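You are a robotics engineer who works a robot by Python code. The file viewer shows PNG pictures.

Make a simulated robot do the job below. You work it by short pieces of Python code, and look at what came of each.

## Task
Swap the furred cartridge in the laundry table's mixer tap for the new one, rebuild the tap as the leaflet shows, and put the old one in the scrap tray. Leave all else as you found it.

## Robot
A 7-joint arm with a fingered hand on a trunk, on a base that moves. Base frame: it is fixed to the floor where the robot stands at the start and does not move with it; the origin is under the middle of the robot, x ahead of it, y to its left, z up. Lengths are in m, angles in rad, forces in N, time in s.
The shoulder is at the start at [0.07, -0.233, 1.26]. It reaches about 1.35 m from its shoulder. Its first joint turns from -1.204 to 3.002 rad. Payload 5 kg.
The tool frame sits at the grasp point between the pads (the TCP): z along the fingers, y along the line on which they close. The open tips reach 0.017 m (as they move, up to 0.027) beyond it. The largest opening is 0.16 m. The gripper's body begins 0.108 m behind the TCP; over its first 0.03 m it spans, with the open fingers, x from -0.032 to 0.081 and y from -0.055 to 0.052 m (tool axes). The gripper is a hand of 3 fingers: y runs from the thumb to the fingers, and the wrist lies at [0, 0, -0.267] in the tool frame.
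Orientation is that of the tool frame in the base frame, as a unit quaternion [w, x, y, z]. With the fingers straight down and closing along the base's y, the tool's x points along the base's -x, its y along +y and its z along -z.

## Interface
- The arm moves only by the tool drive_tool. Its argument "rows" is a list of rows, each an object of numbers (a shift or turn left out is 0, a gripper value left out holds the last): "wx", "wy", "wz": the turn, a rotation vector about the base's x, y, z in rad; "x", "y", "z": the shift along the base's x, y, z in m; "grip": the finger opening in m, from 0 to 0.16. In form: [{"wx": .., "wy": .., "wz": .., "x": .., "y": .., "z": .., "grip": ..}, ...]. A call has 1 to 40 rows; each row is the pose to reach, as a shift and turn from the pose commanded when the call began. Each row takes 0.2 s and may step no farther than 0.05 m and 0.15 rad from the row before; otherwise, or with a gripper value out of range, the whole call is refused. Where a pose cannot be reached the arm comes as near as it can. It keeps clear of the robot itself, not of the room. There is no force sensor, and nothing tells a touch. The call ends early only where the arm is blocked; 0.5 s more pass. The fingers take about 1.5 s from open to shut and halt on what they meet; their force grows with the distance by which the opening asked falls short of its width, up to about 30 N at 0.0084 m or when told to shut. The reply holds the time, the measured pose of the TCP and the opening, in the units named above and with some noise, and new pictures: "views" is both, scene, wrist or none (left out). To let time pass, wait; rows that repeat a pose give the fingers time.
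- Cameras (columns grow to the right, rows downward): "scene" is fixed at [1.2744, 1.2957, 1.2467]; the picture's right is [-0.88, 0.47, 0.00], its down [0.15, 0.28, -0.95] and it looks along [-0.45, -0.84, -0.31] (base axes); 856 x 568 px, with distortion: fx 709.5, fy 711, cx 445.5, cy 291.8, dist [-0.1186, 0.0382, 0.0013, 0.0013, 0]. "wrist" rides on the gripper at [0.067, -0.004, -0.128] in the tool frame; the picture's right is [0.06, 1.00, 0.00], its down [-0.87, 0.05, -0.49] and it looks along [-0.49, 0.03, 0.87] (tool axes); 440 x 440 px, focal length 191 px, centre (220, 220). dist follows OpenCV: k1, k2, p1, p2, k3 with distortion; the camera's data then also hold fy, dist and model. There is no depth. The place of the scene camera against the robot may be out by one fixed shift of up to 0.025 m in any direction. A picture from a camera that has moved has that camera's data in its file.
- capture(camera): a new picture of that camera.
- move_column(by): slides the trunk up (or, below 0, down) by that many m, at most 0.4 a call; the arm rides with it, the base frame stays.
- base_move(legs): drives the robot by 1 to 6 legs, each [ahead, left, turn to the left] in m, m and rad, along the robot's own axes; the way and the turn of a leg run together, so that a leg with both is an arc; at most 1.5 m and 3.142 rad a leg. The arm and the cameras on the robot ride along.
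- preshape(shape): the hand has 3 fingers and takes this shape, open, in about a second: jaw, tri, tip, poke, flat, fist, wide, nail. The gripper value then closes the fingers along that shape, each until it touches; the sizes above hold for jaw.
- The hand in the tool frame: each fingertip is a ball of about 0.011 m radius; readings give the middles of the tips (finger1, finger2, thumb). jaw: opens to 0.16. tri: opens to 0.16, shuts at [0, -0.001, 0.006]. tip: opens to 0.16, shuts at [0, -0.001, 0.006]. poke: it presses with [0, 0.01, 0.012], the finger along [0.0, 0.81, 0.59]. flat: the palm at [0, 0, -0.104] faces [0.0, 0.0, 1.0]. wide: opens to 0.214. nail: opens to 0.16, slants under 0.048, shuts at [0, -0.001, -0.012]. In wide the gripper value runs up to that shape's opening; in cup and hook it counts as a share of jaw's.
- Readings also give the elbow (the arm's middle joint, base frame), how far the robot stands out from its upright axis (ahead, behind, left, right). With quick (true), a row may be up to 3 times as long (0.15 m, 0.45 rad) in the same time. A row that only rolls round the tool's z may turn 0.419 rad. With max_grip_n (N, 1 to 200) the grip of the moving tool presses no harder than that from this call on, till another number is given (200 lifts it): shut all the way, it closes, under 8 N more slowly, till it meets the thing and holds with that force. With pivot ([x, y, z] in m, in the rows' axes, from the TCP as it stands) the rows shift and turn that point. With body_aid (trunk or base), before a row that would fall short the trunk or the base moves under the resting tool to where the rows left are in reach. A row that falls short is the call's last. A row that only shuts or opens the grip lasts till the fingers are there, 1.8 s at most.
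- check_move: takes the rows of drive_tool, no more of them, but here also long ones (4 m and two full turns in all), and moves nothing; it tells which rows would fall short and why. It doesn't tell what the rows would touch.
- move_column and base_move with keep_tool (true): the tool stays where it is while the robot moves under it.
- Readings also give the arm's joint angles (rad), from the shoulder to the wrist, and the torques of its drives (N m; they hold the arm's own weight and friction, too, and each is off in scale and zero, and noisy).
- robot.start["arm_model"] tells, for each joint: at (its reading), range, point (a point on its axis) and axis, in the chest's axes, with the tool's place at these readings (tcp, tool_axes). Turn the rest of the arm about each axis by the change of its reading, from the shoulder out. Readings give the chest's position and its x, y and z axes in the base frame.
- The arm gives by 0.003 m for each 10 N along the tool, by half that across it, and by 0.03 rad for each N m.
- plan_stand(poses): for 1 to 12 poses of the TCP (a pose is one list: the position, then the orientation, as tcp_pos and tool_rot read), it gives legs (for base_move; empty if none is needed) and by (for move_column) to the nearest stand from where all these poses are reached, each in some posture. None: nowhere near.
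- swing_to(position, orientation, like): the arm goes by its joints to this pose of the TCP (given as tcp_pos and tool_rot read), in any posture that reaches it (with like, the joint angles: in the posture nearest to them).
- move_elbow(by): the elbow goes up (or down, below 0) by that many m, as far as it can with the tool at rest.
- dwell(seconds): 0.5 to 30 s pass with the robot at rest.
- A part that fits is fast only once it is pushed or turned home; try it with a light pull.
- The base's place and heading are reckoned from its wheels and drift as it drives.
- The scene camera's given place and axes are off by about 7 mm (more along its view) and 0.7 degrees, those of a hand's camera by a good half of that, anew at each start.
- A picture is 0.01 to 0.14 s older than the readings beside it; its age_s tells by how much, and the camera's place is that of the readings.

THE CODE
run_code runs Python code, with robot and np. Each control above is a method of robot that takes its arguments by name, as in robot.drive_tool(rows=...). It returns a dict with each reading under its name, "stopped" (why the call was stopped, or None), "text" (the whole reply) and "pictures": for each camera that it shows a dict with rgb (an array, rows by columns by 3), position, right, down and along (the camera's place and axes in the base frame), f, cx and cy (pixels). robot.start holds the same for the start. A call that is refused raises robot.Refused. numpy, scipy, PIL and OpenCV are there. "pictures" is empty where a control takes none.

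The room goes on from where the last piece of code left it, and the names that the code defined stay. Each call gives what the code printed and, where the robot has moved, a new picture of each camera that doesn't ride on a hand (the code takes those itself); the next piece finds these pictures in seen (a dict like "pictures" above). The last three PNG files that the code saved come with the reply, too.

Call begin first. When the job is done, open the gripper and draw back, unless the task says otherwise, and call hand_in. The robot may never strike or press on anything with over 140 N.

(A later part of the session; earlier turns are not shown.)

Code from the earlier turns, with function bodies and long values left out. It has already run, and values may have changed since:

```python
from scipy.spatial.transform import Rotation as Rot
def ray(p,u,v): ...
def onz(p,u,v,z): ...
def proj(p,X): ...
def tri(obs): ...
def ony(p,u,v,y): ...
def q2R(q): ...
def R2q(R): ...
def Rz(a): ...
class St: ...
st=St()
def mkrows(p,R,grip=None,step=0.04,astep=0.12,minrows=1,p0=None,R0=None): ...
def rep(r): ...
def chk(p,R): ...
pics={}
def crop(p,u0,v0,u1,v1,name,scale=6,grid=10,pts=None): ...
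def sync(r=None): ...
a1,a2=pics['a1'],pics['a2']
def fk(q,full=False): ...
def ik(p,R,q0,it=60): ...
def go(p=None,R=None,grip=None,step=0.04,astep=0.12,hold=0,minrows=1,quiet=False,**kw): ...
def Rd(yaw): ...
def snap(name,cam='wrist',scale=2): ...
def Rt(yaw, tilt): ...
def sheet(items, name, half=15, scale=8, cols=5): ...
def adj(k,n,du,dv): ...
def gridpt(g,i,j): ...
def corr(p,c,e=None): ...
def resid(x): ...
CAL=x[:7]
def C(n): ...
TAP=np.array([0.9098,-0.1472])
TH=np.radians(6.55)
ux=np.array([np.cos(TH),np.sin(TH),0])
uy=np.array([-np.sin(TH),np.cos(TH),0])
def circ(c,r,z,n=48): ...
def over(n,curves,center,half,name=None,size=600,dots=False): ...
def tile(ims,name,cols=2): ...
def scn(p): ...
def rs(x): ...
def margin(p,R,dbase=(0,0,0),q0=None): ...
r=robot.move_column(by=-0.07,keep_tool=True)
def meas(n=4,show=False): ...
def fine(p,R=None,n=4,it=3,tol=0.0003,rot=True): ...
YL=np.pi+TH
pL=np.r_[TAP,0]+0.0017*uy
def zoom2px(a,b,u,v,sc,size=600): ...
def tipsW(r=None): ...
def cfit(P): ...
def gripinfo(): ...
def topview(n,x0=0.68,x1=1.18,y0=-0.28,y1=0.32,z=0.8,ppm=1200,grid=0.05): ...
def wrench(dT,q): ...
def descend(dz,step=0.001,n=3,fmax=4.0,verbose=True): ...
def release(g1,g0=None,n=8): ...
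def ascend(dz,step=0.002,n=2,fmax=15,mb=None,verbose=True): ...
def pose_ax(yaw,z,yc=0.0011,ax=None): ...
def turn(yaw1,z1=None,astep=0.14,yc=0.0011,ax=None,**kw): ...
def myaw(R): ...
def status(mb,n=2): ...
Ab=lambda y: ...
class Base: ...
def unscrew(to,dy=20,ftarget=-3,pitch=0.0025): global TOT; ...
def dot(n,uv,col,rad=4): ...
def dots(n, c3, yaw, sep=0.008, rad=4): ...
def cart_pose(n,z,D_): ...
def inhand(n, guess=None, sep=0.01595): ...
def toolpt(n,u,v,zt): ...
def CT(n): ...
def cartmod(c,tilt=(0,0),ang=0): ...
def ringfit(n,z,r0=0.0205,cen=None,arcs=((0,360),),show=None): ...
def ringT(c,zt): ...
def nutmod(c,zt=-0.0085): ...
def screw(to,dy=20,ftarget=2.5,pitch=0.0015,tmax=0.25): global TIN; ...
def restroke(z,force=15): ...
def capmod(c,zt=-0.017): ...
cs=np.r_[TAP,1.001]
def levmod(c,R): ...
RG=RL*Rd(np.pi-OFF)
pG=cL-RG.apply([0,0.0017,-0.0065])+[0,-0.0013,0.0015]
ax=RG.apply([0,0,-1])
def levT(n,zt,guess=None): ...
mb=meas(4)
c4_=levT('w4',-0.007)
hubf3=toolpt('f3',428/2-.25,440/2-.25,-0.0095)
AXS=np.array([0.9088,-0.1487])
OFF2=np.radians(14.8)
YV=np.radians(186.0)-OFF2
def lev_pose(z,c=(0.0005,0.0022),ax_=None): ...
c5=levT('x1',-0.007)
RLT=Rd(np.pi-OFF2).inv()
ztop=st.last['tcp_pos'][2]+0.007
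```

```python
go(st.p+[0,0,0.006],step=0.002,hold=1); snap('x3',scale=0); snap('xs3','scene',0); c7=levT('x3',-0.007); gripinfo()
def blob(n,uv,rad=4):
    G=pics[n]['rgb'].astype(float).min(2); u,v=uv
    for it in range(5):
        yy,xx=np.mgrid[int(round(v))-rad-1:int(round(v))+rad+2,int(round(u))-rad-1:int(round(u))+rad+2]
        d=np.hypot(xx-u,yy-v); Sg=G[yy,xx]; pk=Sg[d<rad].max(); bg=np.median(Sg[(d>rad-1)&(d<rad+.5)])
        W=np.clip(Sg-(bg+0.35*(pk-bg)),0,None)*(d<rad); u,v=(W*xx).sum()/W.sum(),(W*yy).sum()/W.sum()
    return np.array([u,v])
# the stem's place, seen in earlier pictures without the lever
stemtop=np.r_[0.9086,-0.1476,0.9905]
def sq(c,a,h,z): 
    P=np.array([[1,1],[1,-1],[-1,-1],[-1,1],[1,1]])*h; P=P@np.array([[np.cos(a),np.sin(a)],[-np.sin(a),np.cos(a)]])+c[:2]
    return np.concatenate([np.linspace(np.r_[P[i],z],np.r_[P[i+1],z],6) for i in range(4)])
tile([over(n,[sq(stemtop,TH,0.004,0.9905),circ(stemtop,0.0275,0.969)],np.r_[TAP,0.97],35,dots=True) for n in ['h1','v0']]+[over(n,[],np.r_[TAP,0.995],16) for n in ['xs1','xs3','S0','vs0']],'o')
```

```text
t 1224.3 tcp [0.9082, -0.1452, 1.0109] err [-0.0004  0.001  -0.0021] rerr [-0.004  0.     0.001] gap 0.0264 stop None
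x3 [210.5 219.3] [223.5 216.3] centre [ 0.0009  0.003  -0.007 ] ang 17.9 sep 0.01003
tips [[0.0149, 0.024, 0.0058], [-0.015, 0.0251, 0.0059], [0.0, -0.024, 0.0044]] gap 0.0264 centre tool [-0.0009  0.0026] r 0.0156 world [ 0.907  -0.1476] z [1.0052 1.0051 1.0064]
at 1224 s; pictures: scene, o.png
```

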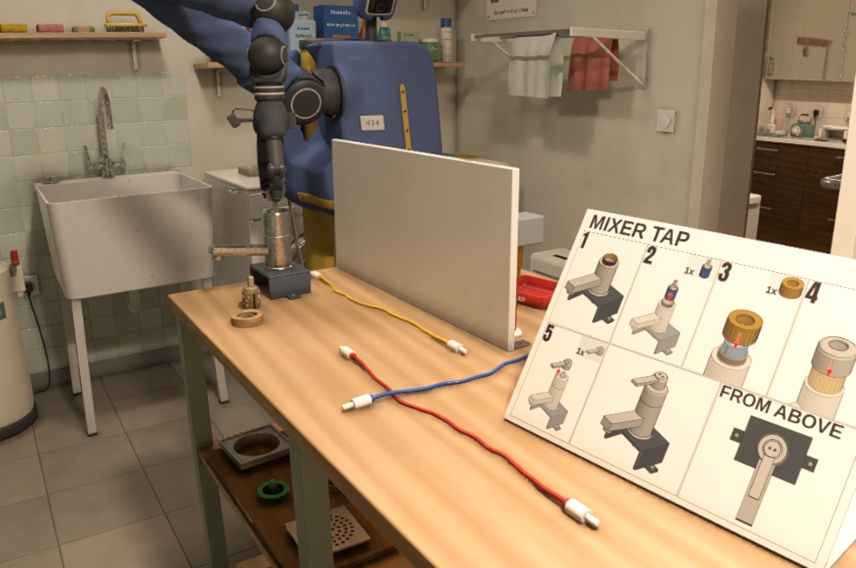

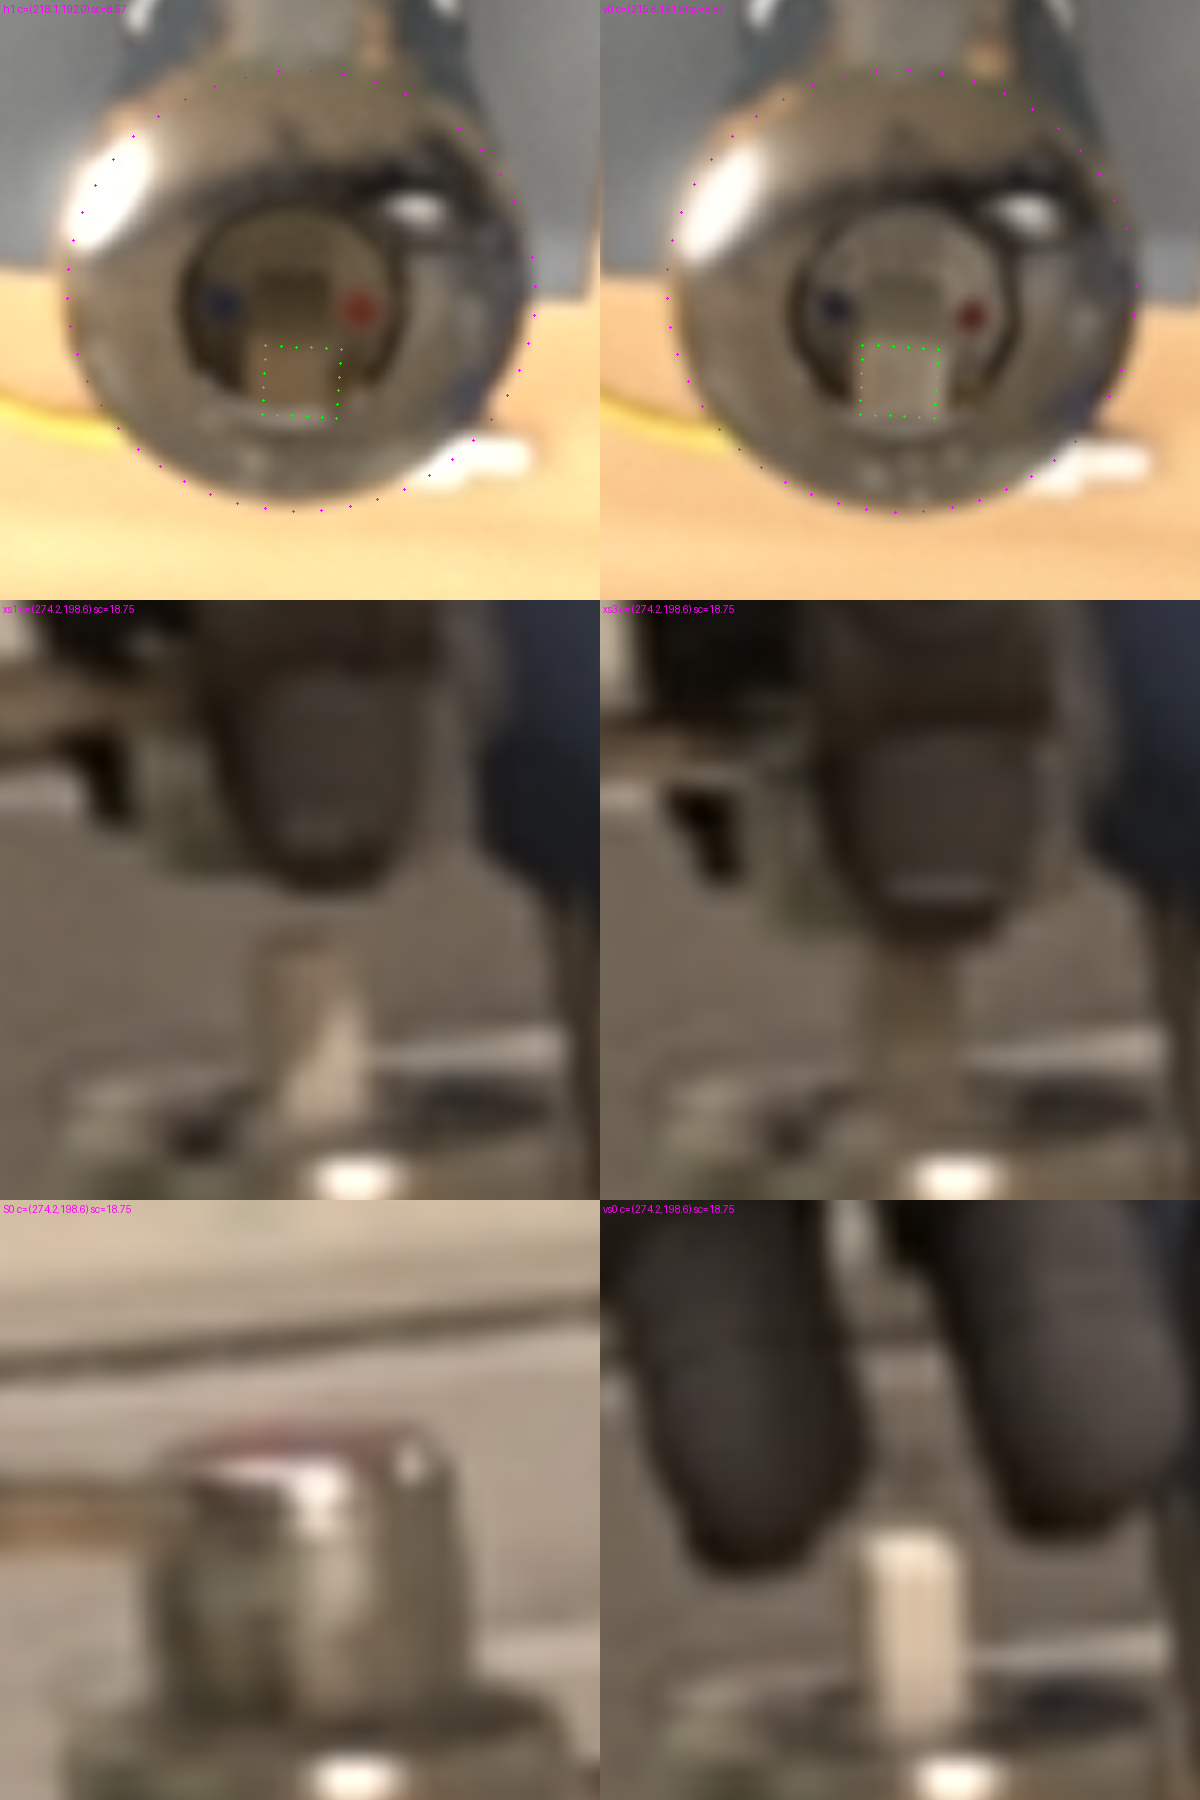

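```python
SA=np.array([0.9178,-0.219,0.807]);SB=np.array([0.9013,-0.0753,0.807])
def delta(n):
    p=C(n); a=onz(p,*blob(n,proj(p,SA)[0],3),0.807); b=onz(p,*blob(n,proj(p,SB)[0],3),0.807)
    return (a+b)/2-(SA+SB)/2, np.linalg.norm(a-b), np.degrees(np.arctan2(*(b-a)[1::-1]))-90
def rel(X): d=X-np.r_[0.9086,-0.1476,X[2]]; return (np.array([d@ux,d@uy])*1000).round(2)
for n,(a,b) in dict(h1=(291,378),v0=(299,380)).items():
    u,v=proj(C(n),np.r_[TAP,0.97])[0]; d,l,an=delta(n); X=onz(C(n),*zoom2px(a,b,u,v,600/70),0.9905)
    Dn=dots(n,np.r_[0.9086,-0.1476,0.9707],TH,rad=3); c,aa,sep=cart_pose(n,0.9707,Dn)
    print(n,'delta',d.round(4),round(l,4),round(an,2),'stem',rel(X-d),'collar',rel(c-d),round(aa,1),round(sep,4))
for n in ['u0','j1','n0']:
    d,l,an=delta(n); Dn=dots(n,np.r_[0.9086,-0.1476,0.9707],TH,rad=3); c,aa,sep=cart_pose(n,0.9707,Dn); print(n,d.round(4),round(l,4),round(an,2),'collar',rel(c-d),round(aa,1),round(sep,4))
for n in ['f1','f2','f3']:
    d,l,an=delta(n); Dn=dots(n,np.r_[TAP,1.001],TH,sep=0.005); c,aa,sep=cart_pose(n,1.001,Dn); print(n,d.round(4),round(l,4),round(an,2),'hub',rel(c-d),round(aa,1),round(sep,4))
for n,zc_ in [('x1',1.02),('x2',1.008),('x3',1.013)]:
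    d,l,an=delta(n); g=[(210.2,219.6),(223,216.6)]; Dn=(dot(n,g[0],'b'),dot(n,g[1],'r')); c,aa,sep=cart_pose(n,C(n)['position'][2]-0.1245,Dn); print(n,d.round(4),round(l,4),round(an,2),'hub',rel(c-d),round(aa,1),round(sep,4),C(n)['position'][2]-0.1245)
```

```text
h1 delta [0.0002 0.0015 0.    ] 0.1468 6.43 stem [ 0.09 -0.26] collar [ 0.3  -0.07] 7.0 0.0161
v0 delta [-0.0005 -0.0007  0.    ] 0.1452 6.37 stem [0.87 0.7 ] collar [0.65 0.5 ] 5.5 0.0161
u0 [-0.0007  0.0016  0.    ] 0.1472 6.4 collar [ 0.75 -0.6 ] 5.4 0.0159
j1 [-0.0008  0.0011  0.    ] 0.1469 6.37 collar [ 0.43 -0.63] 7.0 0.0157
n0 [-0.0003  0.0005  0.    ] 0.1485 6.34 collar [ 0.18 -0.07] 7.2 0.0159
f1 [0.0011 0.0001 0.    ] 0.1465 6.38 hub [ 1.71 -0.64] 5.1 0.0099
f2 [ 0.0003 -0.0001  0.    ] 0.1473 6.48 hub [ 1.34 -0.84] 7.3 0.01
f3 [-0.0003  0.001   0.    ] 0.1473 6.33 hub [ 0.99 -0.66] 6.3 0.0099
x1 [-0.0018  0.0007  0.    ] 0.1476 6.58 hub [ 0.85 -1.07] 9.3 0.0098 1.026411483321685
x2 [-0.0007  0.0011  0.    ] 0.1469 6.42 hub [ 0.11 -1.43] 8.1 0.0101 1.0144049368288697
x3 [-0.0011  0.0005  0.    ] 0.1473 6.43 hub [-0.04 -1.24] 9.1 0.01 1.0200063845121699
at 1224 s; pictures: none, as the robot has not moved
```

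```python
MO=np.array([0.0007,0.0008,0.021])
mouth=st.p+st.R.apply(MO); print(mouth)
RV=Rot.from_rotvec(-np.radians(3.0)*ux)*Rot.from_rotvec(-np.radians(0.7)*uy)*Rz(np.radians(-0.5))*st.R
m1=mouth+0.0008*ux-0.0008*uy
go(m1-RV.apply(MO)+[0,0,0.002],RV,hold=1)
print(descend(0.026,fmax=3.5,n=3)); snap('x4',scale=0); snap('xs4','scene',0); levT('x4',-0.007)
tile([over('S0',[],cs+0.04*ux-[0,0,0.01],33,size=700),over('xs4',[],cs+0.04*ux-[0,0,0.01],33,size=700),over(CT('x3'),levmod(c5,RLT),(205,140),105,dots=True,size=700),over(CT('x4'),levmod(c5,RLT),(205,140),105,dots=True,size=700)],'o')
```

```text
[ 0.9091436  -0.14713413  0.992     ]
t 1224.9 tcp [0.9089, -0.1443, 1.0128] err [-0.0002  0.0016 -0.0021] rerr [-0.003  0.006 -0.   ] gap 0.0264 stop None
zc 1.0129 zm 1.0117 dxy [0.0006 0.0007] F [-0.1  0.2 -0.4] T7 -0.05 gap 0.0264
zc 1.0119 zm 1.0116 dxy [0.0006 0.0015] F [-0.1  0.1 -0.8] T7 0.01 gap 0.0264
zc 1.0109 zm 1.0110 dxy [-0.0009  0.0012] F [ 0.1  0.2 -0.4] T7 -0.02 gap 0.0263
zc 1.0099 zm 1.0089 dxy [0.0013 0.0014] F [-0.   0.  -0.1] T7 -0.06 gap 0.0263
zc 1.0089 zm 1.0071 dxy [-0.0012  0.0018] F [ 0.1  0.5 -0.2] T7 -0.05 gap 0.0263
zc 1.0079 zm 1.0071 dxy [0.0004 0.001 ] F [0.1 0.  0.1] T7 0.01 gap 0.0263
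zc 1.0069 zm 1.0063 dxy [-0.0004  0.0007] F [0.6 0.7 0.6] T7 0.03 gap 0.0263
zc 1.0059 zm 1.0054 dxy [-0.0001  0.0012] F [ 1.7 -0.4  0.5] T7 0.02 gap 0.0263
zc 1.0049 zm 1.0044 dxy [0.0004 0.0022] F [3.1 0.7 0.7] T7 -0.01 gap 0.0261
zc 1.0039 zm 1.0035 dxy [0.0004 0.001 ] F [ 1.4 -0.1 -0.1] T7 -0.03 gap 0.0261
zc 1.0029 zm 1.0025 dxy [0.0004 0.0002] F [ 0.8  0.9 -0.1] T7 -0.00 gap 0.0265
zc 1.0019 zm 1.0014 dxy [-0.0005  0.001 ] F [ 1.9 -0.5  0.4] T7 0.03 gap 0.0265
zc 1.0009 zm 1.0013 dxy [-0.0001  0.0016] F [2.7 0.2 0.1] T7 0.03 gap 0.0265
zc 0.9999 zm 0.9998 dxy [-0.0001 -0.0003] F [1.4 1.6 0.3] T7 0.05 gap 0.0265
zc 0.9989 zm 0.9986 dxy [0.0001 0.0006] F [ 3.2  1.9 -0. ] T7 0.02 gap 0.0258
zc 0.9979 zm 0.9981 dxy [0.     0.0007] F [3.6 1.9 0.8] T7 -0.02 gap 0.0258
zc 0.9969 zm 0.9974 dxy [0.0015 0.0009] F [3.6 1.8 0.9] T7 -0.06 gap 0.0258
zc 0.9959 zm 0.9949 dxy [0.0003 0.0011] F [3.1 1.9 0.7] T7 -0.04 gap 0.0267
zc 0.9949 zm 0.9945 dxy [0.0002 0.0011] F [2.9 1.9 1.2] T7 0.01 gap 0.0273
zc 0.9939 zm 0.9910 dxy [-0.0014  0.0009] F [3.4 2.  0.6] T7 -0.04 gap 0.0270
zc 0.9929 zm 0.9918 dxy [-0.0001  0.0014] F [-1.   0.5  2.8] T7 -0.06 gap 0.0270
zc 0.9919 zm 0.9915 dxy [-0.0003  0.0014] F [2.4 0.9 4.3] T7 -0.01 gap 0.0271
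True
x4 [210.3 219.7] [223.4 216.9] centre [ 0.0005  0.0029 -0.007 ] ang 16.8 sep 0.01012
at 1271 s; pictures: scene, o.png
```

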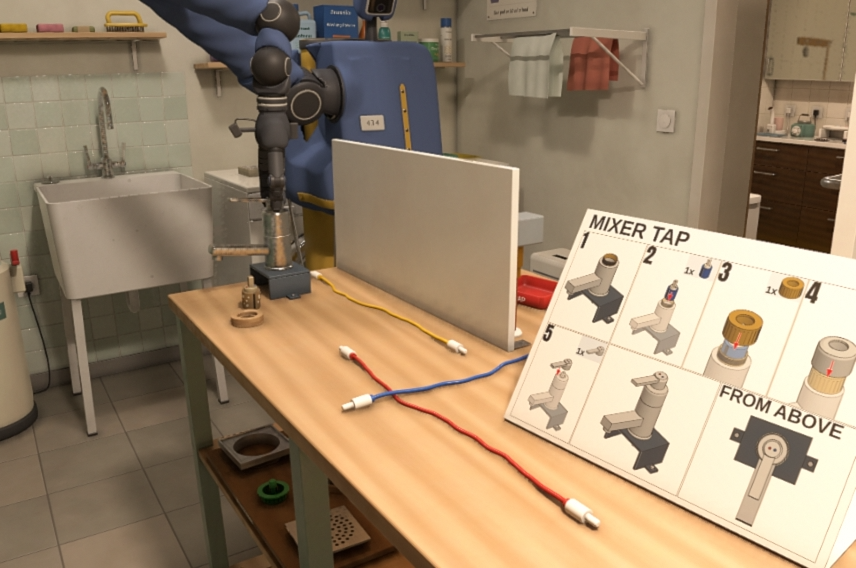

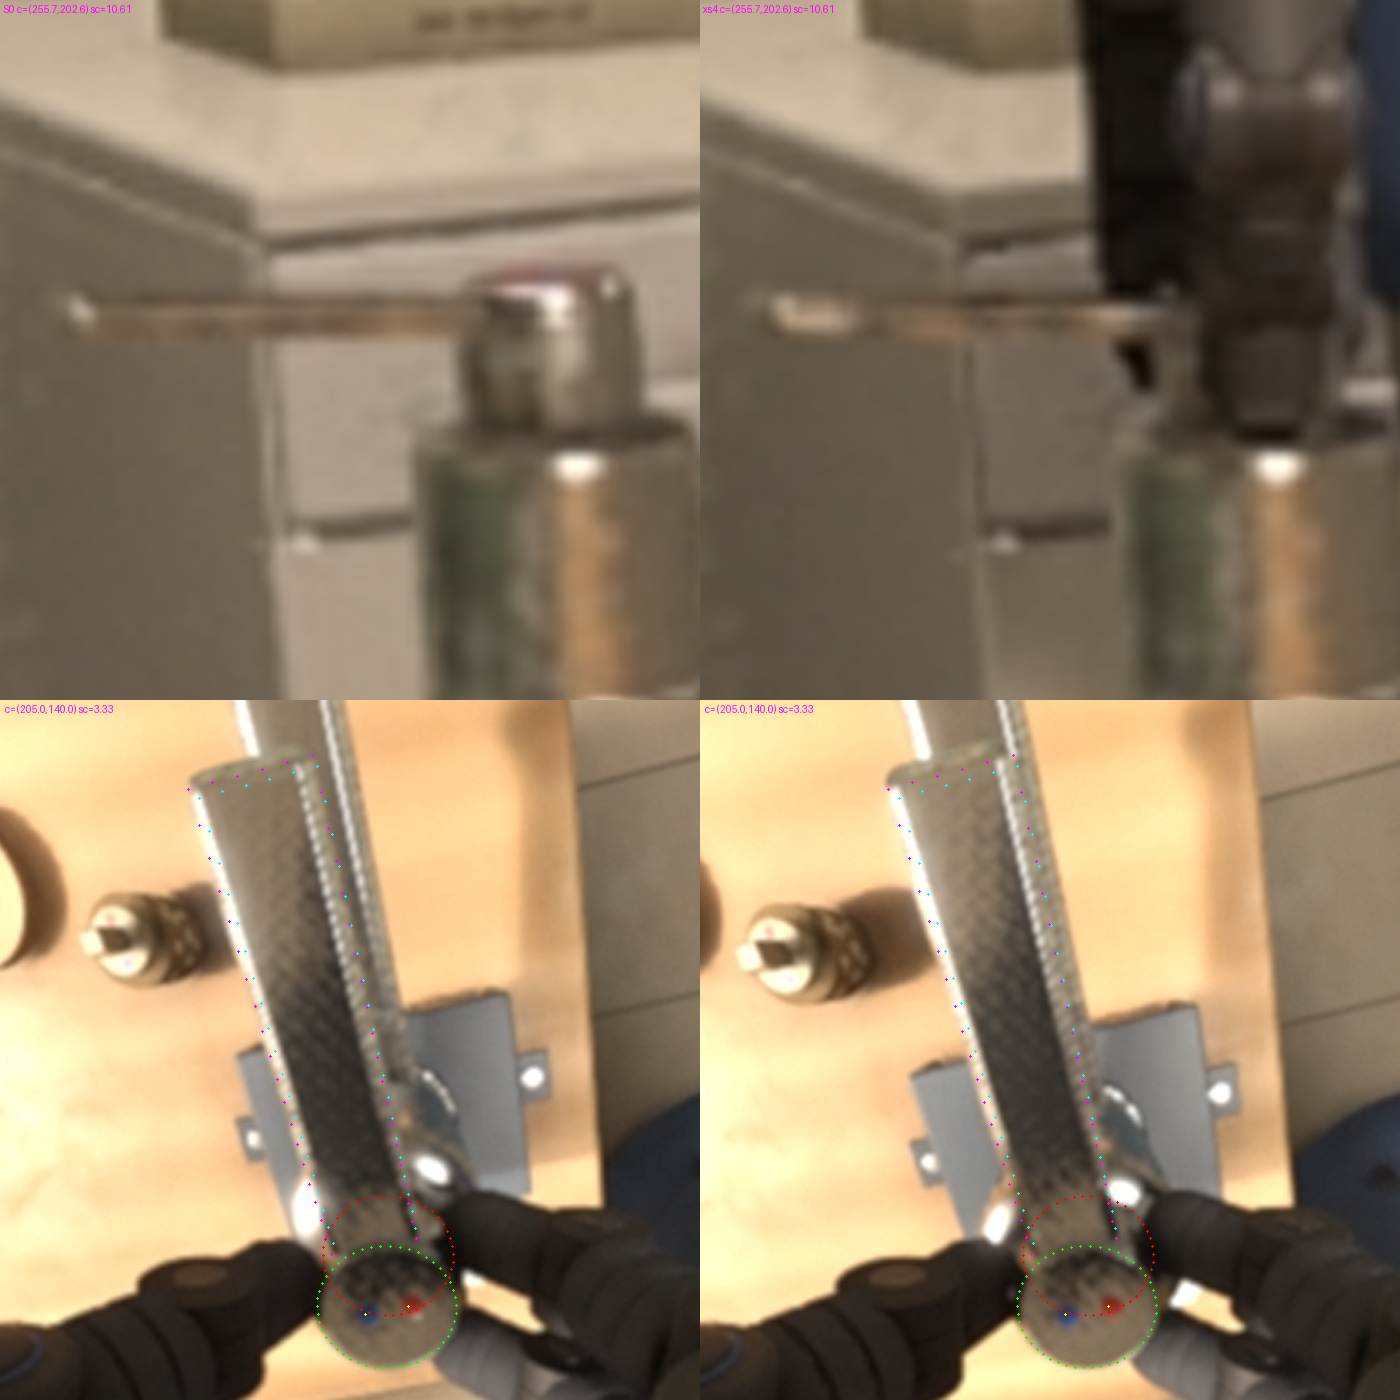

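```python
mb=Base()
for k in range(4):
    go(st.p+[0,0,-0.001],quiet=True); m=status(mb,3)
    if m.F[2]>11: break
snap('x5',scale=0); levT('x5',-0.007); print('pull')
for k in range(14):
    go(st.p+[0,0,0.001 if m.F[2]>3 else 0.0005],quiet=True); m=status(mb,4)
    if m.F[2]<-3 or st.p[2]>0.9965: break
snap('x6',scale=0); levT('x6',-0.007)
```

```text
yaw 171.2 lag 0.35 zc 0.9909 zm 0.9917 dxy [0.     0.0021] F [ 1.  -1.4  5.4] T7 -0.42 gap 0.0270 j7 -0.46
yaw 171.2 lag 0.35 zc 0.9899 zm 0.9917 dxy [-0.0001  0.002 ] F [ 2.4 -0.2  5.9] T7 -0.38 gap 0.0269 j7 -0.46
yaw 171.2 lag 0.31 zc 0.9889 zm 0.9915 dxy [0.0001 0.0021] F [-1.1 -1.3  9. ] T7 -0.47 gap 0.0271 j7 -0.46
yaw 171.2 lag 0.31 zc 0.9879 zm 0.9913 dxy [-0.0002  0.0021] F [ 2.1 -1.  10.9] T7 -0.38 gap 0.0270 j7 -0.46
x5 [210.8 220.1] [224.  217.3] centre [ 0.0002  0.0034 -0.007 ] ang 16.7 sep 0.01013
pull
yaw 171.2 lag 0.26 zc 0.9889 zm 0.9914 dxy [-0.0002  0.0017] F [ 2.  -0.7  8.6] T7 -0.36 gap 0.0273 j7 -0.46
yaw 171.2 lag 0.23 zc 0.9899 zm 0.9915 dxy [-0.0002  0.0018] F [ 1.2 -2.4  6.7] T7 -0.42 gap 0.0271 j7 -0.46
yaw 171.2 lag 0.23 zc 0.9909 zm 0.9917 dxy [-0.0002  0.0019] F [ 0.9 -2.4  4.4] T7 -0.42 gap 0.0271 j7 -0.46
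yaw 171.2 lag 0.35 zc 0.9919 zm 0.9920 dxy [-0.0003  0.0016] F [ 2.  -0.2  1.9] T7 -0.40 gap 0.0268 j7 -0.45
yaw 171.2 lag 0.35 zc 0.9924 zm 0.9921 dxy [-0.0001  0.0017] F [-2.  -0.5  0.7] T7 -0.41 gap 0.0267 j7 -0.46
yaw 171.2 lag 0.35 zc 0.9929 zm 0.9921 dxy [0.     0.0018] F [-2.  -0.3  1.6] T7 -0.38 gap 0.0262 j7 -0.46
yaw 171.2 lag 0.35 zc 0.9934 zm 0.9920 dxy [-0.0003  0.0008] F [-1.4  1.9 -1.6] T7 -0.43 gap 0.0262 j7 -0.46
yaw 171.2 lag 0.35 zc 0.9939 zm 0.9920 dxy [-0.0003  0.0008] F [-1.3  2.  -1.9] T7 -0.41 gap 0.0262 j7 -0.46
yaw 171.2 lag 0.35 zc 0.9944 zm 0.9923 dxy [-0.0003  0.0008] F [-0.8  1.8 -3.1] T7 -0.42 gap 0.0258 j7 -0.46
x6 [209.7 219.4] [222.6 216.7] centre [ 0.0007  0.0024 -0.007 ] ang 16.7 sep 0.00987
at 1301 s; pictures: scene
```

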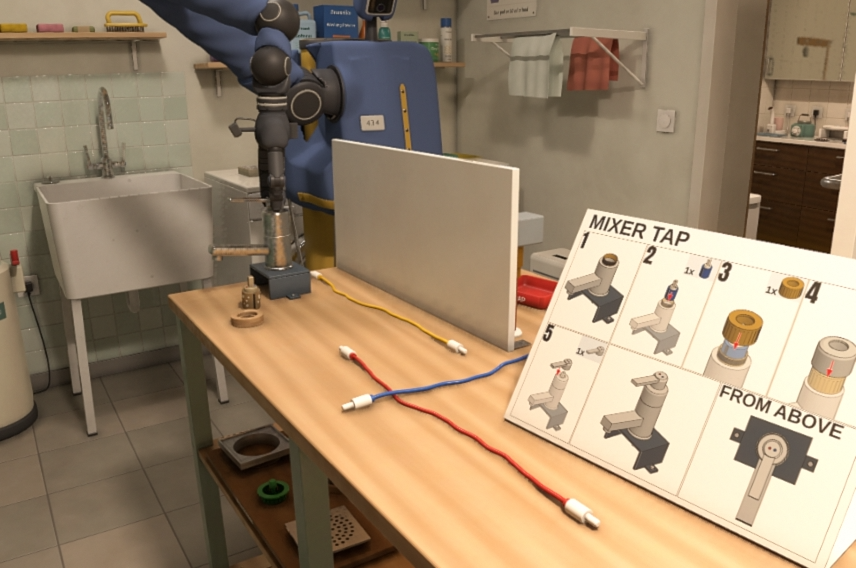

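```python
go([st.p[0],st.p[1],0.9885],step=0.002,hold=1,quiet=True); status(mb,2); go([st.p[0],st.p[1],0.9922],quiet=True)
release(0.06); go(st.p+[0,0,0.04],step=0.01)
go(pL+[-0.001,-0.001,1.031],Rd(YL),hold=1); st.yaw=YL; snap('y1',scale=0)
go([0.93,-0.12,1.08]); go([0.99,-0.05,1.08]); go(R=Rd(YL+np.pi/2),astep=0.3); st.yaw=YL+np.pi/2; snap('ys1','scene',0)
tile([over('S0',[],cs+0.04*ux-[0,0,0.04],42,size=700),over('ys1',[],cs+0.04*ux-[0,0,0.04],42,size=700),over('f1',[],(218,120),105,size=700),over('y1',[],(218,120),105,size=700)],'o')
```

```text
yaw 171.2 lag 0.23 zc 0.9885 zm 0.9920 dxy [0.0003 0.0023] F [-1.1 -0.8 10.3] T7 -0.40 gap 0.0263 j7 -0.46
released 0.0592 None
t 1307.9 tcp [0.9096, -0.1443, 1.0308] err [ 0.0005  0.0016 -0.0014] rerr [-0.003  0.002  0.004] gap 0.0593 stop None
t 1309.2 tcp [0.9093, -0.1434, 1.0305] err [ 0.0007  0.0031 -0.0005] rerr [-0.     0.002 -0.   ] gap 0.0593 stop None
t 1310.0 tcp [0.9299, -0.1195, 1.0795] err [-0.0001  0.0005 -0.0005] rerr [-0.     0.004 -0.   ] gap 0.0593 stop None
t 1311.0 tcp [0.9903, -0.0488, 1.0795] err [ 0.0003  0.0012 -0.0005] rerr [-0.004  0.006 -0.002] gap 0.0593 stop None
t 1312.5 tcp [0.9895, -0.0497, 1.0794] err [-0.0005  0.0003 -0.0006] rerr [-0.008 -0.     0.003] gap 0.0593 stop None
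at 1312 s; pictures: scene, o.png
```

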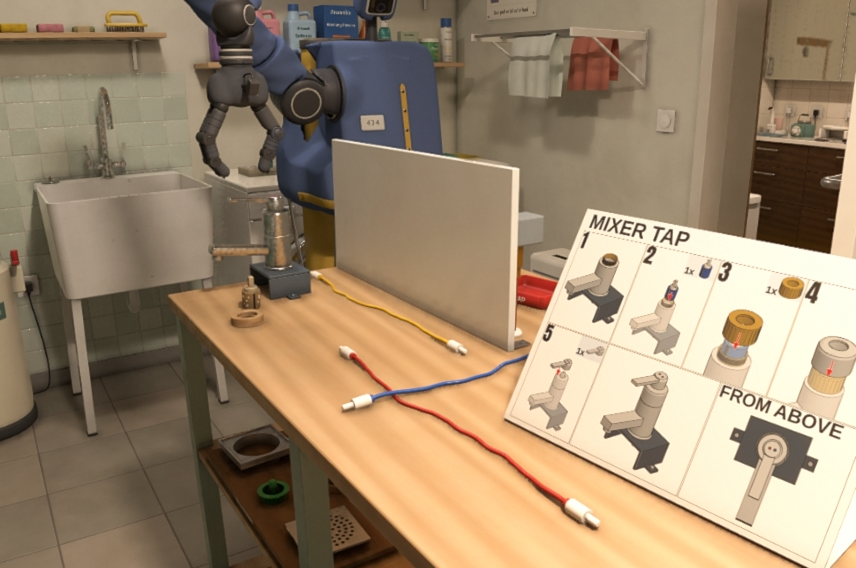

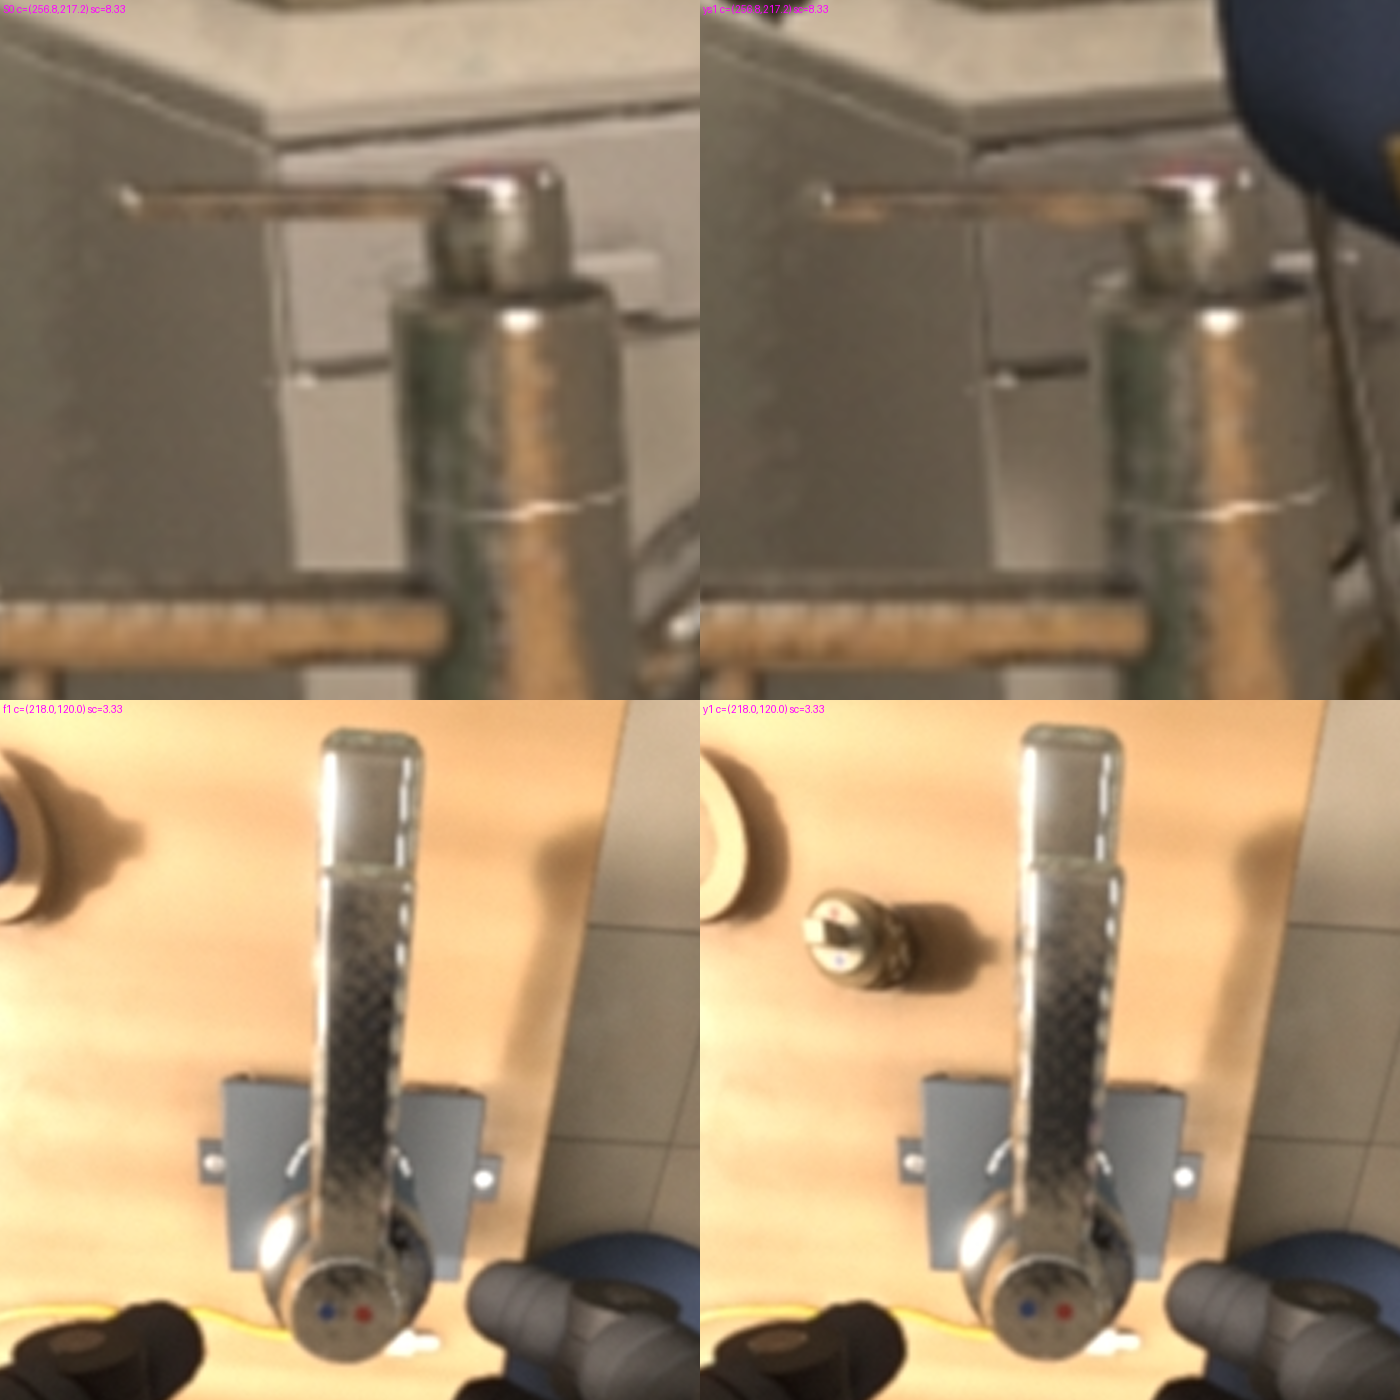

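```python
go([0.99,-0.048,0.91],grip=0.055,step=0.03,hold=1); snap('z0',scale=0)
Dn=dots('z0',np.array([0.992,-0.049,0.847]),TH+np.pi/2,rad=3); c,aa,sep=cart_pose('z0',0.847,Dn); print(c,aa,sep)
d=c-st.R.apply([0,0.0018,0])-pics['z0']['meas'][0]; print(d)
assert np.abs(d[:2]).max()<0.008
go([st.p[0]+d[0],st.p[1]+d[1],0.834],step=0.012,hold=1)
go(grip=0.0,max_grip_n=6,hold=5,quiet=True); go(grip=0.0,max_grip_n=20,hold=2); gripinfo()
go(st.p+[0,0.003,0.03],step=0.008); go([0.99,-0.04,1.08],step=0.03); snap('z1')
```

```text
t 1314.2 tcp [0.9902, -0.0473, 0.9099] err [ 0.0002  0.0007 -0.0001] rerr [-0.003 -0.003  0.002] gap 0.0549 stop None
[ 0.99111603 -0.04536435  0.847     ] -262.6441143651675 0.015930375626009786
[-0.00087222  0.00173032 -0.0629    ]
t 1316.0 tcp [0.9887, -0.0454, 0.8324] err [-0.0004  0.0009 -0.0016] rerr [-0.003 -0.     0.002] gap 0.0549 stop None
t 1319.5 tcp [0.9886, -0.0455, 0.8325] err [-0.0005  0.0008 -0.0015] rerr [-0.003 -0.     0.002] gap 0.0245 stop None
tips [[0.015, 0.0194, 0.0061], [-0.0152, 0.026, 0.0059], [0.0011, -0.0225, 0.004]] gap 0.0245 centre tool [-0.0045  0.0026] r 0.0147 world [ 0.9917 -0.0497] z [0.8264 0.8266 0.8285]
t 1320.7 tcp [0.987, -0.0409, 0.8637] err [-0.0021  0.0024 -0.0003] rerr [-0.    -0.     0.002] gap 0.0244 stop None
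t 1322.8 tcp [0.9896, -0.0387, 1.0798] err [-0.0004  0.0013 -0.0002] rerr [-0.    -0.     0.002] gap 0.0242 stop None
at 1323 s; pictures: scene, z1.png
```

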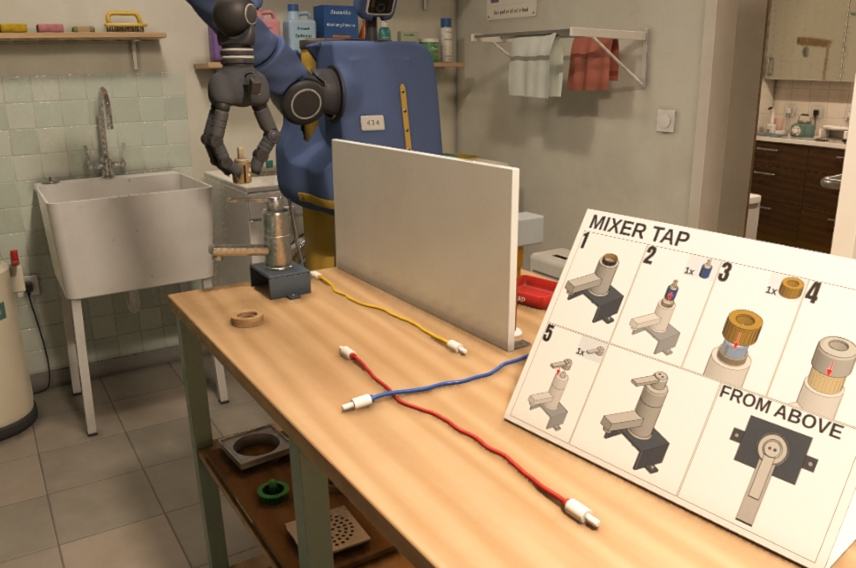

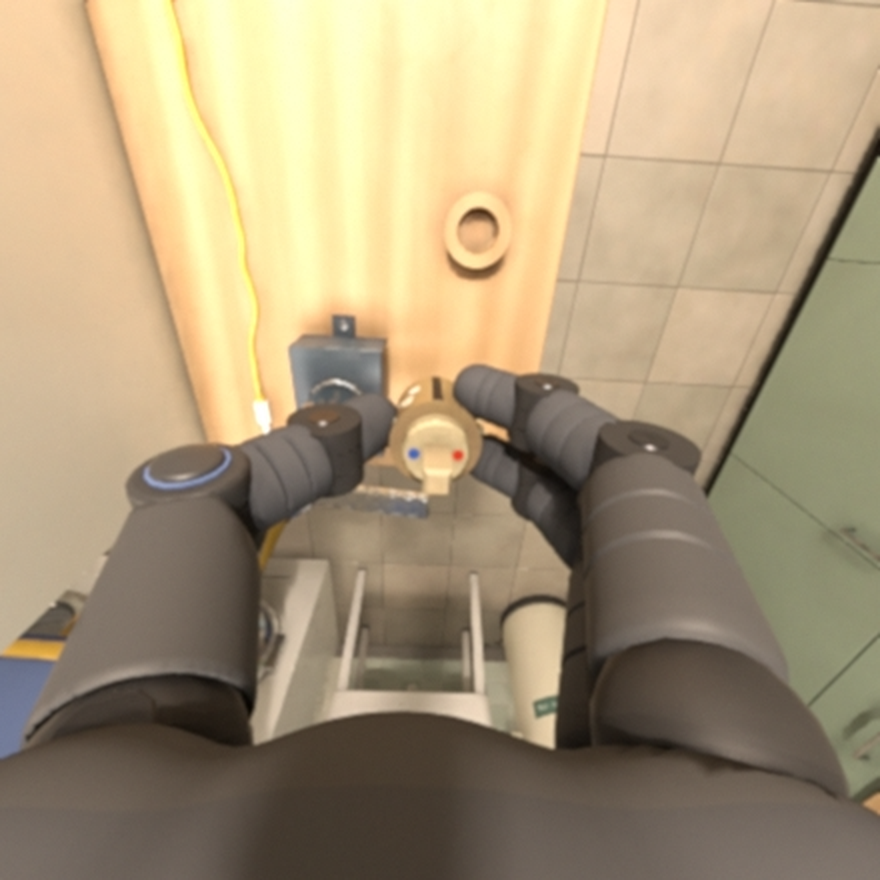

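```python
A1,A2=corr(a1,CAL),corr(a2,CAL)
for (u1,v1),(u2,v2) in [((634,210),(672,55)),((737,185),(795,20)),((731,266),(780,133)),((637,290),(668,165)),((777,370),(852,215)),((697,373),(747,219)),((628,377),(672,226)),((343,0),(343,0))][:-1]:
    X,res=tri([(A1,u1/2,v1/2),(A2,u2/2,v2/2)]); print(X.round(3),np.round(res,4))
print(onz(A1,345/2,147/2,0.8),onz(A1,879/2,113/2,0.8),onz(A2,400/2,510/2,0.8), tri([(A2,343/2,377/2),(A1,353/2,511/2)]))
go([0.99,-0.04,1.18]); go([0.95,-0.18,1.18]); go(R=Rd(np.pi/2),astep=0.3)
r=robot.move_column(by=0.07); st.last=r; sync(); print(r['text'])
for hd,b in [(92.8,(0.02,-0.33)),(70,(0.0,-0.15)),(55,(-0.02,-0.02))]:
    Rb=Rz(np.radians(hd)); cp=np.r_[b,1.26]
    q,e,mg=ik(Rb.inv().apply(np.array([0.49,0.2,0.85])-cp),(Rb.inv()*Rd(np.pi/2)).as_matrix(),r['joint angles'])
    x,Rm,ps,axs=fk(q,True); print(hd,round(e,4),round(mg,2),(Rb.apply(ps[3:])+cp).round(2).tolist())
```

```text
[0.449 0.062 0.828] [0.0005 0.0005]
[0.415 0.184 0.832] [0.0001 0.0001]
[0.508 0.223 0.822] [0.0002 0.0002]
[0.547 0.099 0.819] [0.002 0.002]
[0.6   0.188 1.007] [0.0006 0.0006]
[0.608 0.098 1.005] [0.0044 0.0044]
[0.618 0.026 1.004] [0.0014 0.0014]
[ 0.39994936 -0.31873885  0.8       ] [0.32797769 0.34953027 0.8       ] [ 1.14428274 -0.24361653  0.8       ] (array([ 0.7450715 , -0.27006215,  1.10300216]), [np.float64(0.0007752513764005373), np.float64(0.0007752513764005943)])
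t 1324.4 tcp [0.9895, -0.0406, 1.179] err [-0.0005 -0.0006 -0.001 ] rerr [-0.003 -0.003  0.002] gap 0.0242 stop None
t 1326.2 tcp [0.9491, -0.1807, 1.181] err [-0.0009 -0.0007  0.001 ] rerr [-0.    -0.    -0.001] gap 0.0242 stop None
STOPPED time_s: 1328.8
tcp_pos: [0.95, -0.178, 1.178]
tool_rot: [-0.002, 0.427, 0.904, 0.0]
finger_gap: 0.024
shape: jaw
fingertips: [[0.0152, 0.0188, 0.0063], [-0.0152, 0.026, 0.0059], [0.0003, -0.0238, 0.0038]]
joint angles: [0.037, 2.56, -0.037, 2.103, -0.929, 0.808, -3.0]
joint torques: [18.07, 26.53, 8.18, -11.71, -0.01, -0.16, -0.28]
elbow: [1.0052, -0.6161, 1.6597]
out of reach, approached as far as the arm can: row 3 (row 3: joint 2, 7 at its end (1 is at the shoulder); short by 0.001 m and 0.244 rad)
joints allow a turn about the tool's z of: [6.109, 0.0]
trunk travel left (down, up): [-0.58, 0.36]
robot x, y, heading: [0.4658, -0.7396, 1.619]
stands out: [0.607, 0.28, 0.28, 0.643]
chest position: [0.4729, -0.7346, 1.1901]
chest axes: [[-0.0527, 0.9986, -0.0022], [-0.9986, -0.0527, 0.0049], [0.0048, 0.0025, 1.0]]
Traceback (most recent call last):
  File "code84", line 5, in <module>
    go([0.99,-0.04,1.18]); go([0.95,-0.18,1.18]); go(R=Rd(np.pi/2),astep=0.3)
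                                                  ~~^^^^^^^^^^^^^^^^^^^^^^^^^
  File "code7", line 11, in go
    print('STOPPED',r['text']); st.last=r; sync(r); raise Exception('move ended early')
                                                    ^^^^^^^^^^^^^^^^^^^^^^^^^^^^^^^^^^^
Exception: move ended early
at 1329 s; pictures: scene
```

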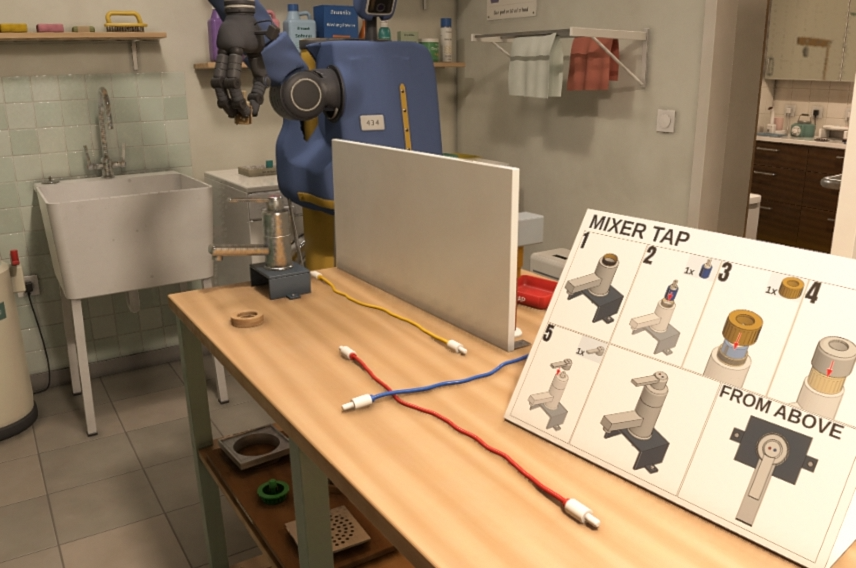

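```python
go([0.95,-0.18,1.18],Rd(np.radians(230)),astep=0.14); go(R=Rd(np.radians(140)),astep=0.3); go(R=Rd(np.radians(60)),astep=0.3)
r=robot.move_column(by=0.07); st.last=r; sync(); print(r['text'])
for hd,b in [(92.8,(0.02,-0.35)),(70,(0.0,-0.2)),(55,(-0.02,-0.1))]:
    Rb=Rz(np.radians(hd)); cp=np.r_[b,1.26]
    q,e,mg=ik(Rb.inv().apply(np.array([0.48,0.15,0.85])-cp),(Rb.inv()*Rd(np.radians(10))).as_matrix(),r['joint angles'])
    x,Rm,ps,axs=fk(q,True); print(hd,round(e,4),round(mg,2),q.round(2),(Rb.apply(ps[3:])+cp).round(2).tolist())
```

```text
t 1331.4 tcp [0.948, -0.1803, 1.1793] err [-0.002  -0.0003 -0.0007] rerr [-0.007  0.001  0.004] gap 0.024 stop None
t 1333.1 tcp [0.9478, -0.1804, 1.1795] err [-0.0022 -0.0004 -0.0005] rerr [-0.002  0.007  0.   ] gap 0.024 stop None
t 1334.6 tcp [0.9482, -0.1806, 1.1792] err [-0.0018 -0.0006 -0.0008] rerr [-0.     0.004  0.004] gap 0.0243 stop None
time_s: 1336.0
tcp_pos: [0.9492, -0.1804, 1.2494]
tool_rot: [-0.002, -0.502, 0.865, 0.001]
finger_gap: 0.0243
shape: jaw
fingertips: [[0.0158, 0.0184, 0.0045], [-0.0152, 0.026, 0.0059], [0.0003, -0.0238, 0.0038]]
joint angles: [0.005, 2.332, 0.199, 2.082, -1.283, 0.738, 1.274]
joint torques: [18.97, 31.84, 10.57, -9.26, -0.05, -0.2, -0.41]
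elbow: [1.0955, -0.6015, 1.6499]
trunk travel left (down, up): [-0.65, 0.29]
robot x, y, heading: [0.4658, -0.7396, 1.619]
stands out: [0.595, 0.28, 0.28, 0.744]
chest position: [0.4762, -0.7341, 1.2587]
chest axes: [[-0.0527, 0.9986, -0.0023], [-0.9986, -0.0527, 0.0053], [0.0051, 0.0026, 1.0]]
92.8 0.0 0.21 [-0.55  2.06  0.07  2.3  -0.91 -0.01  2.33] [[0.73, -0.08, 1.47], [0.48, 0.15, 1.21], [0.48, 0.15, 1.12], [0.48, 0.15, 1.06]]
70 0.0 0.12 [-0.87  2.29  0.45  2.4  -0.88 -0.06  2.31] [[0.73, -0.06, 1.48], [0.48, 0.15, 1.21], [0.48, 0.15, 1.12], [0.48, 0.15, 1.06]]
55 0.0 0.09 [-0.97  2.39  0.59  2.42 -0.89 -0.08  2.21] [[0.71, -0.08, 1.48], [0.49, 0.16, 1.21], [0.48, 0.15, 1.12], [0.48, 0.15, 1.06]]
at 1336 s; pictures: scene
```

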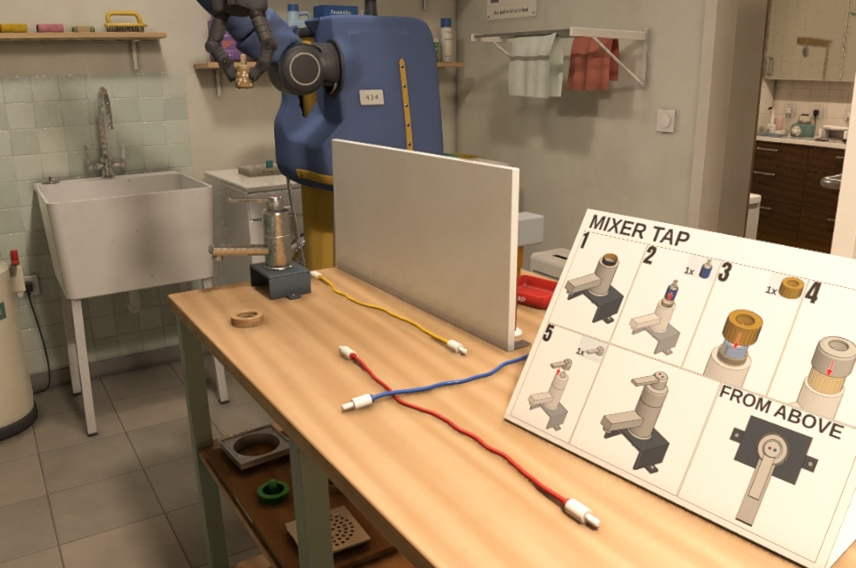

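```python
r=robot.base_move(legs=[[0,0.41,0],[0.38,0.02,0]]); print(r['text']); st.last=r; sync()
go([0.47,0.16,1.22],Rd(np.radians(10))); snap('z2'); print(st.last['joint angles'])
```

```text
time_s: 1340.9
tcp_pos: [0.5008, 0.1711, 1.251]
tool_rot: [0.001, -0.505, 0.863, 0.003]
finger_gap: 0.0243
shape: jaw
fingertips: [[0.0158, 0.0184, 0.0045], [-0.0152, 0.026, 0.0059], [0.0003, -0.0238, 0.0038]]
joint angles: [0.014, 2.33, 0.199, 2.087, -1.285, 0.735, 1.278]
joint torques: [18.34, 31.34, 10.27, -9.57, 0.06, -0.38, -0.38]
elbow: [0.6541, -0.2476, 1.6547]
trunk travel left (down, up): [-0.649, 0.291]
robot x, y, heading: [0.0253, -0.3853, 1.63]
stands out: [0.592, 0.28, 0.28, 0.745]
chest position: [0.0298, -0.3841, 1.2576]
chest axes: [[-0.0594, 0.9982, -0.0015], [-0.9982, -0.0594, 0.0051], [0.0051, 0.0018, 1.0]]
t 1342.9 tcp [0.4687, 0.1613, 1.2201] err [-0.0013  0.0013  0.0001] rerr [-0.002  0.002 -0.004] gap 0.0243 stop None
[-0.017, 2.302, 0.246, 2.169, -1.251, 0.698, 2.278]
at 1343 s; pictures: scene, z2.png
```

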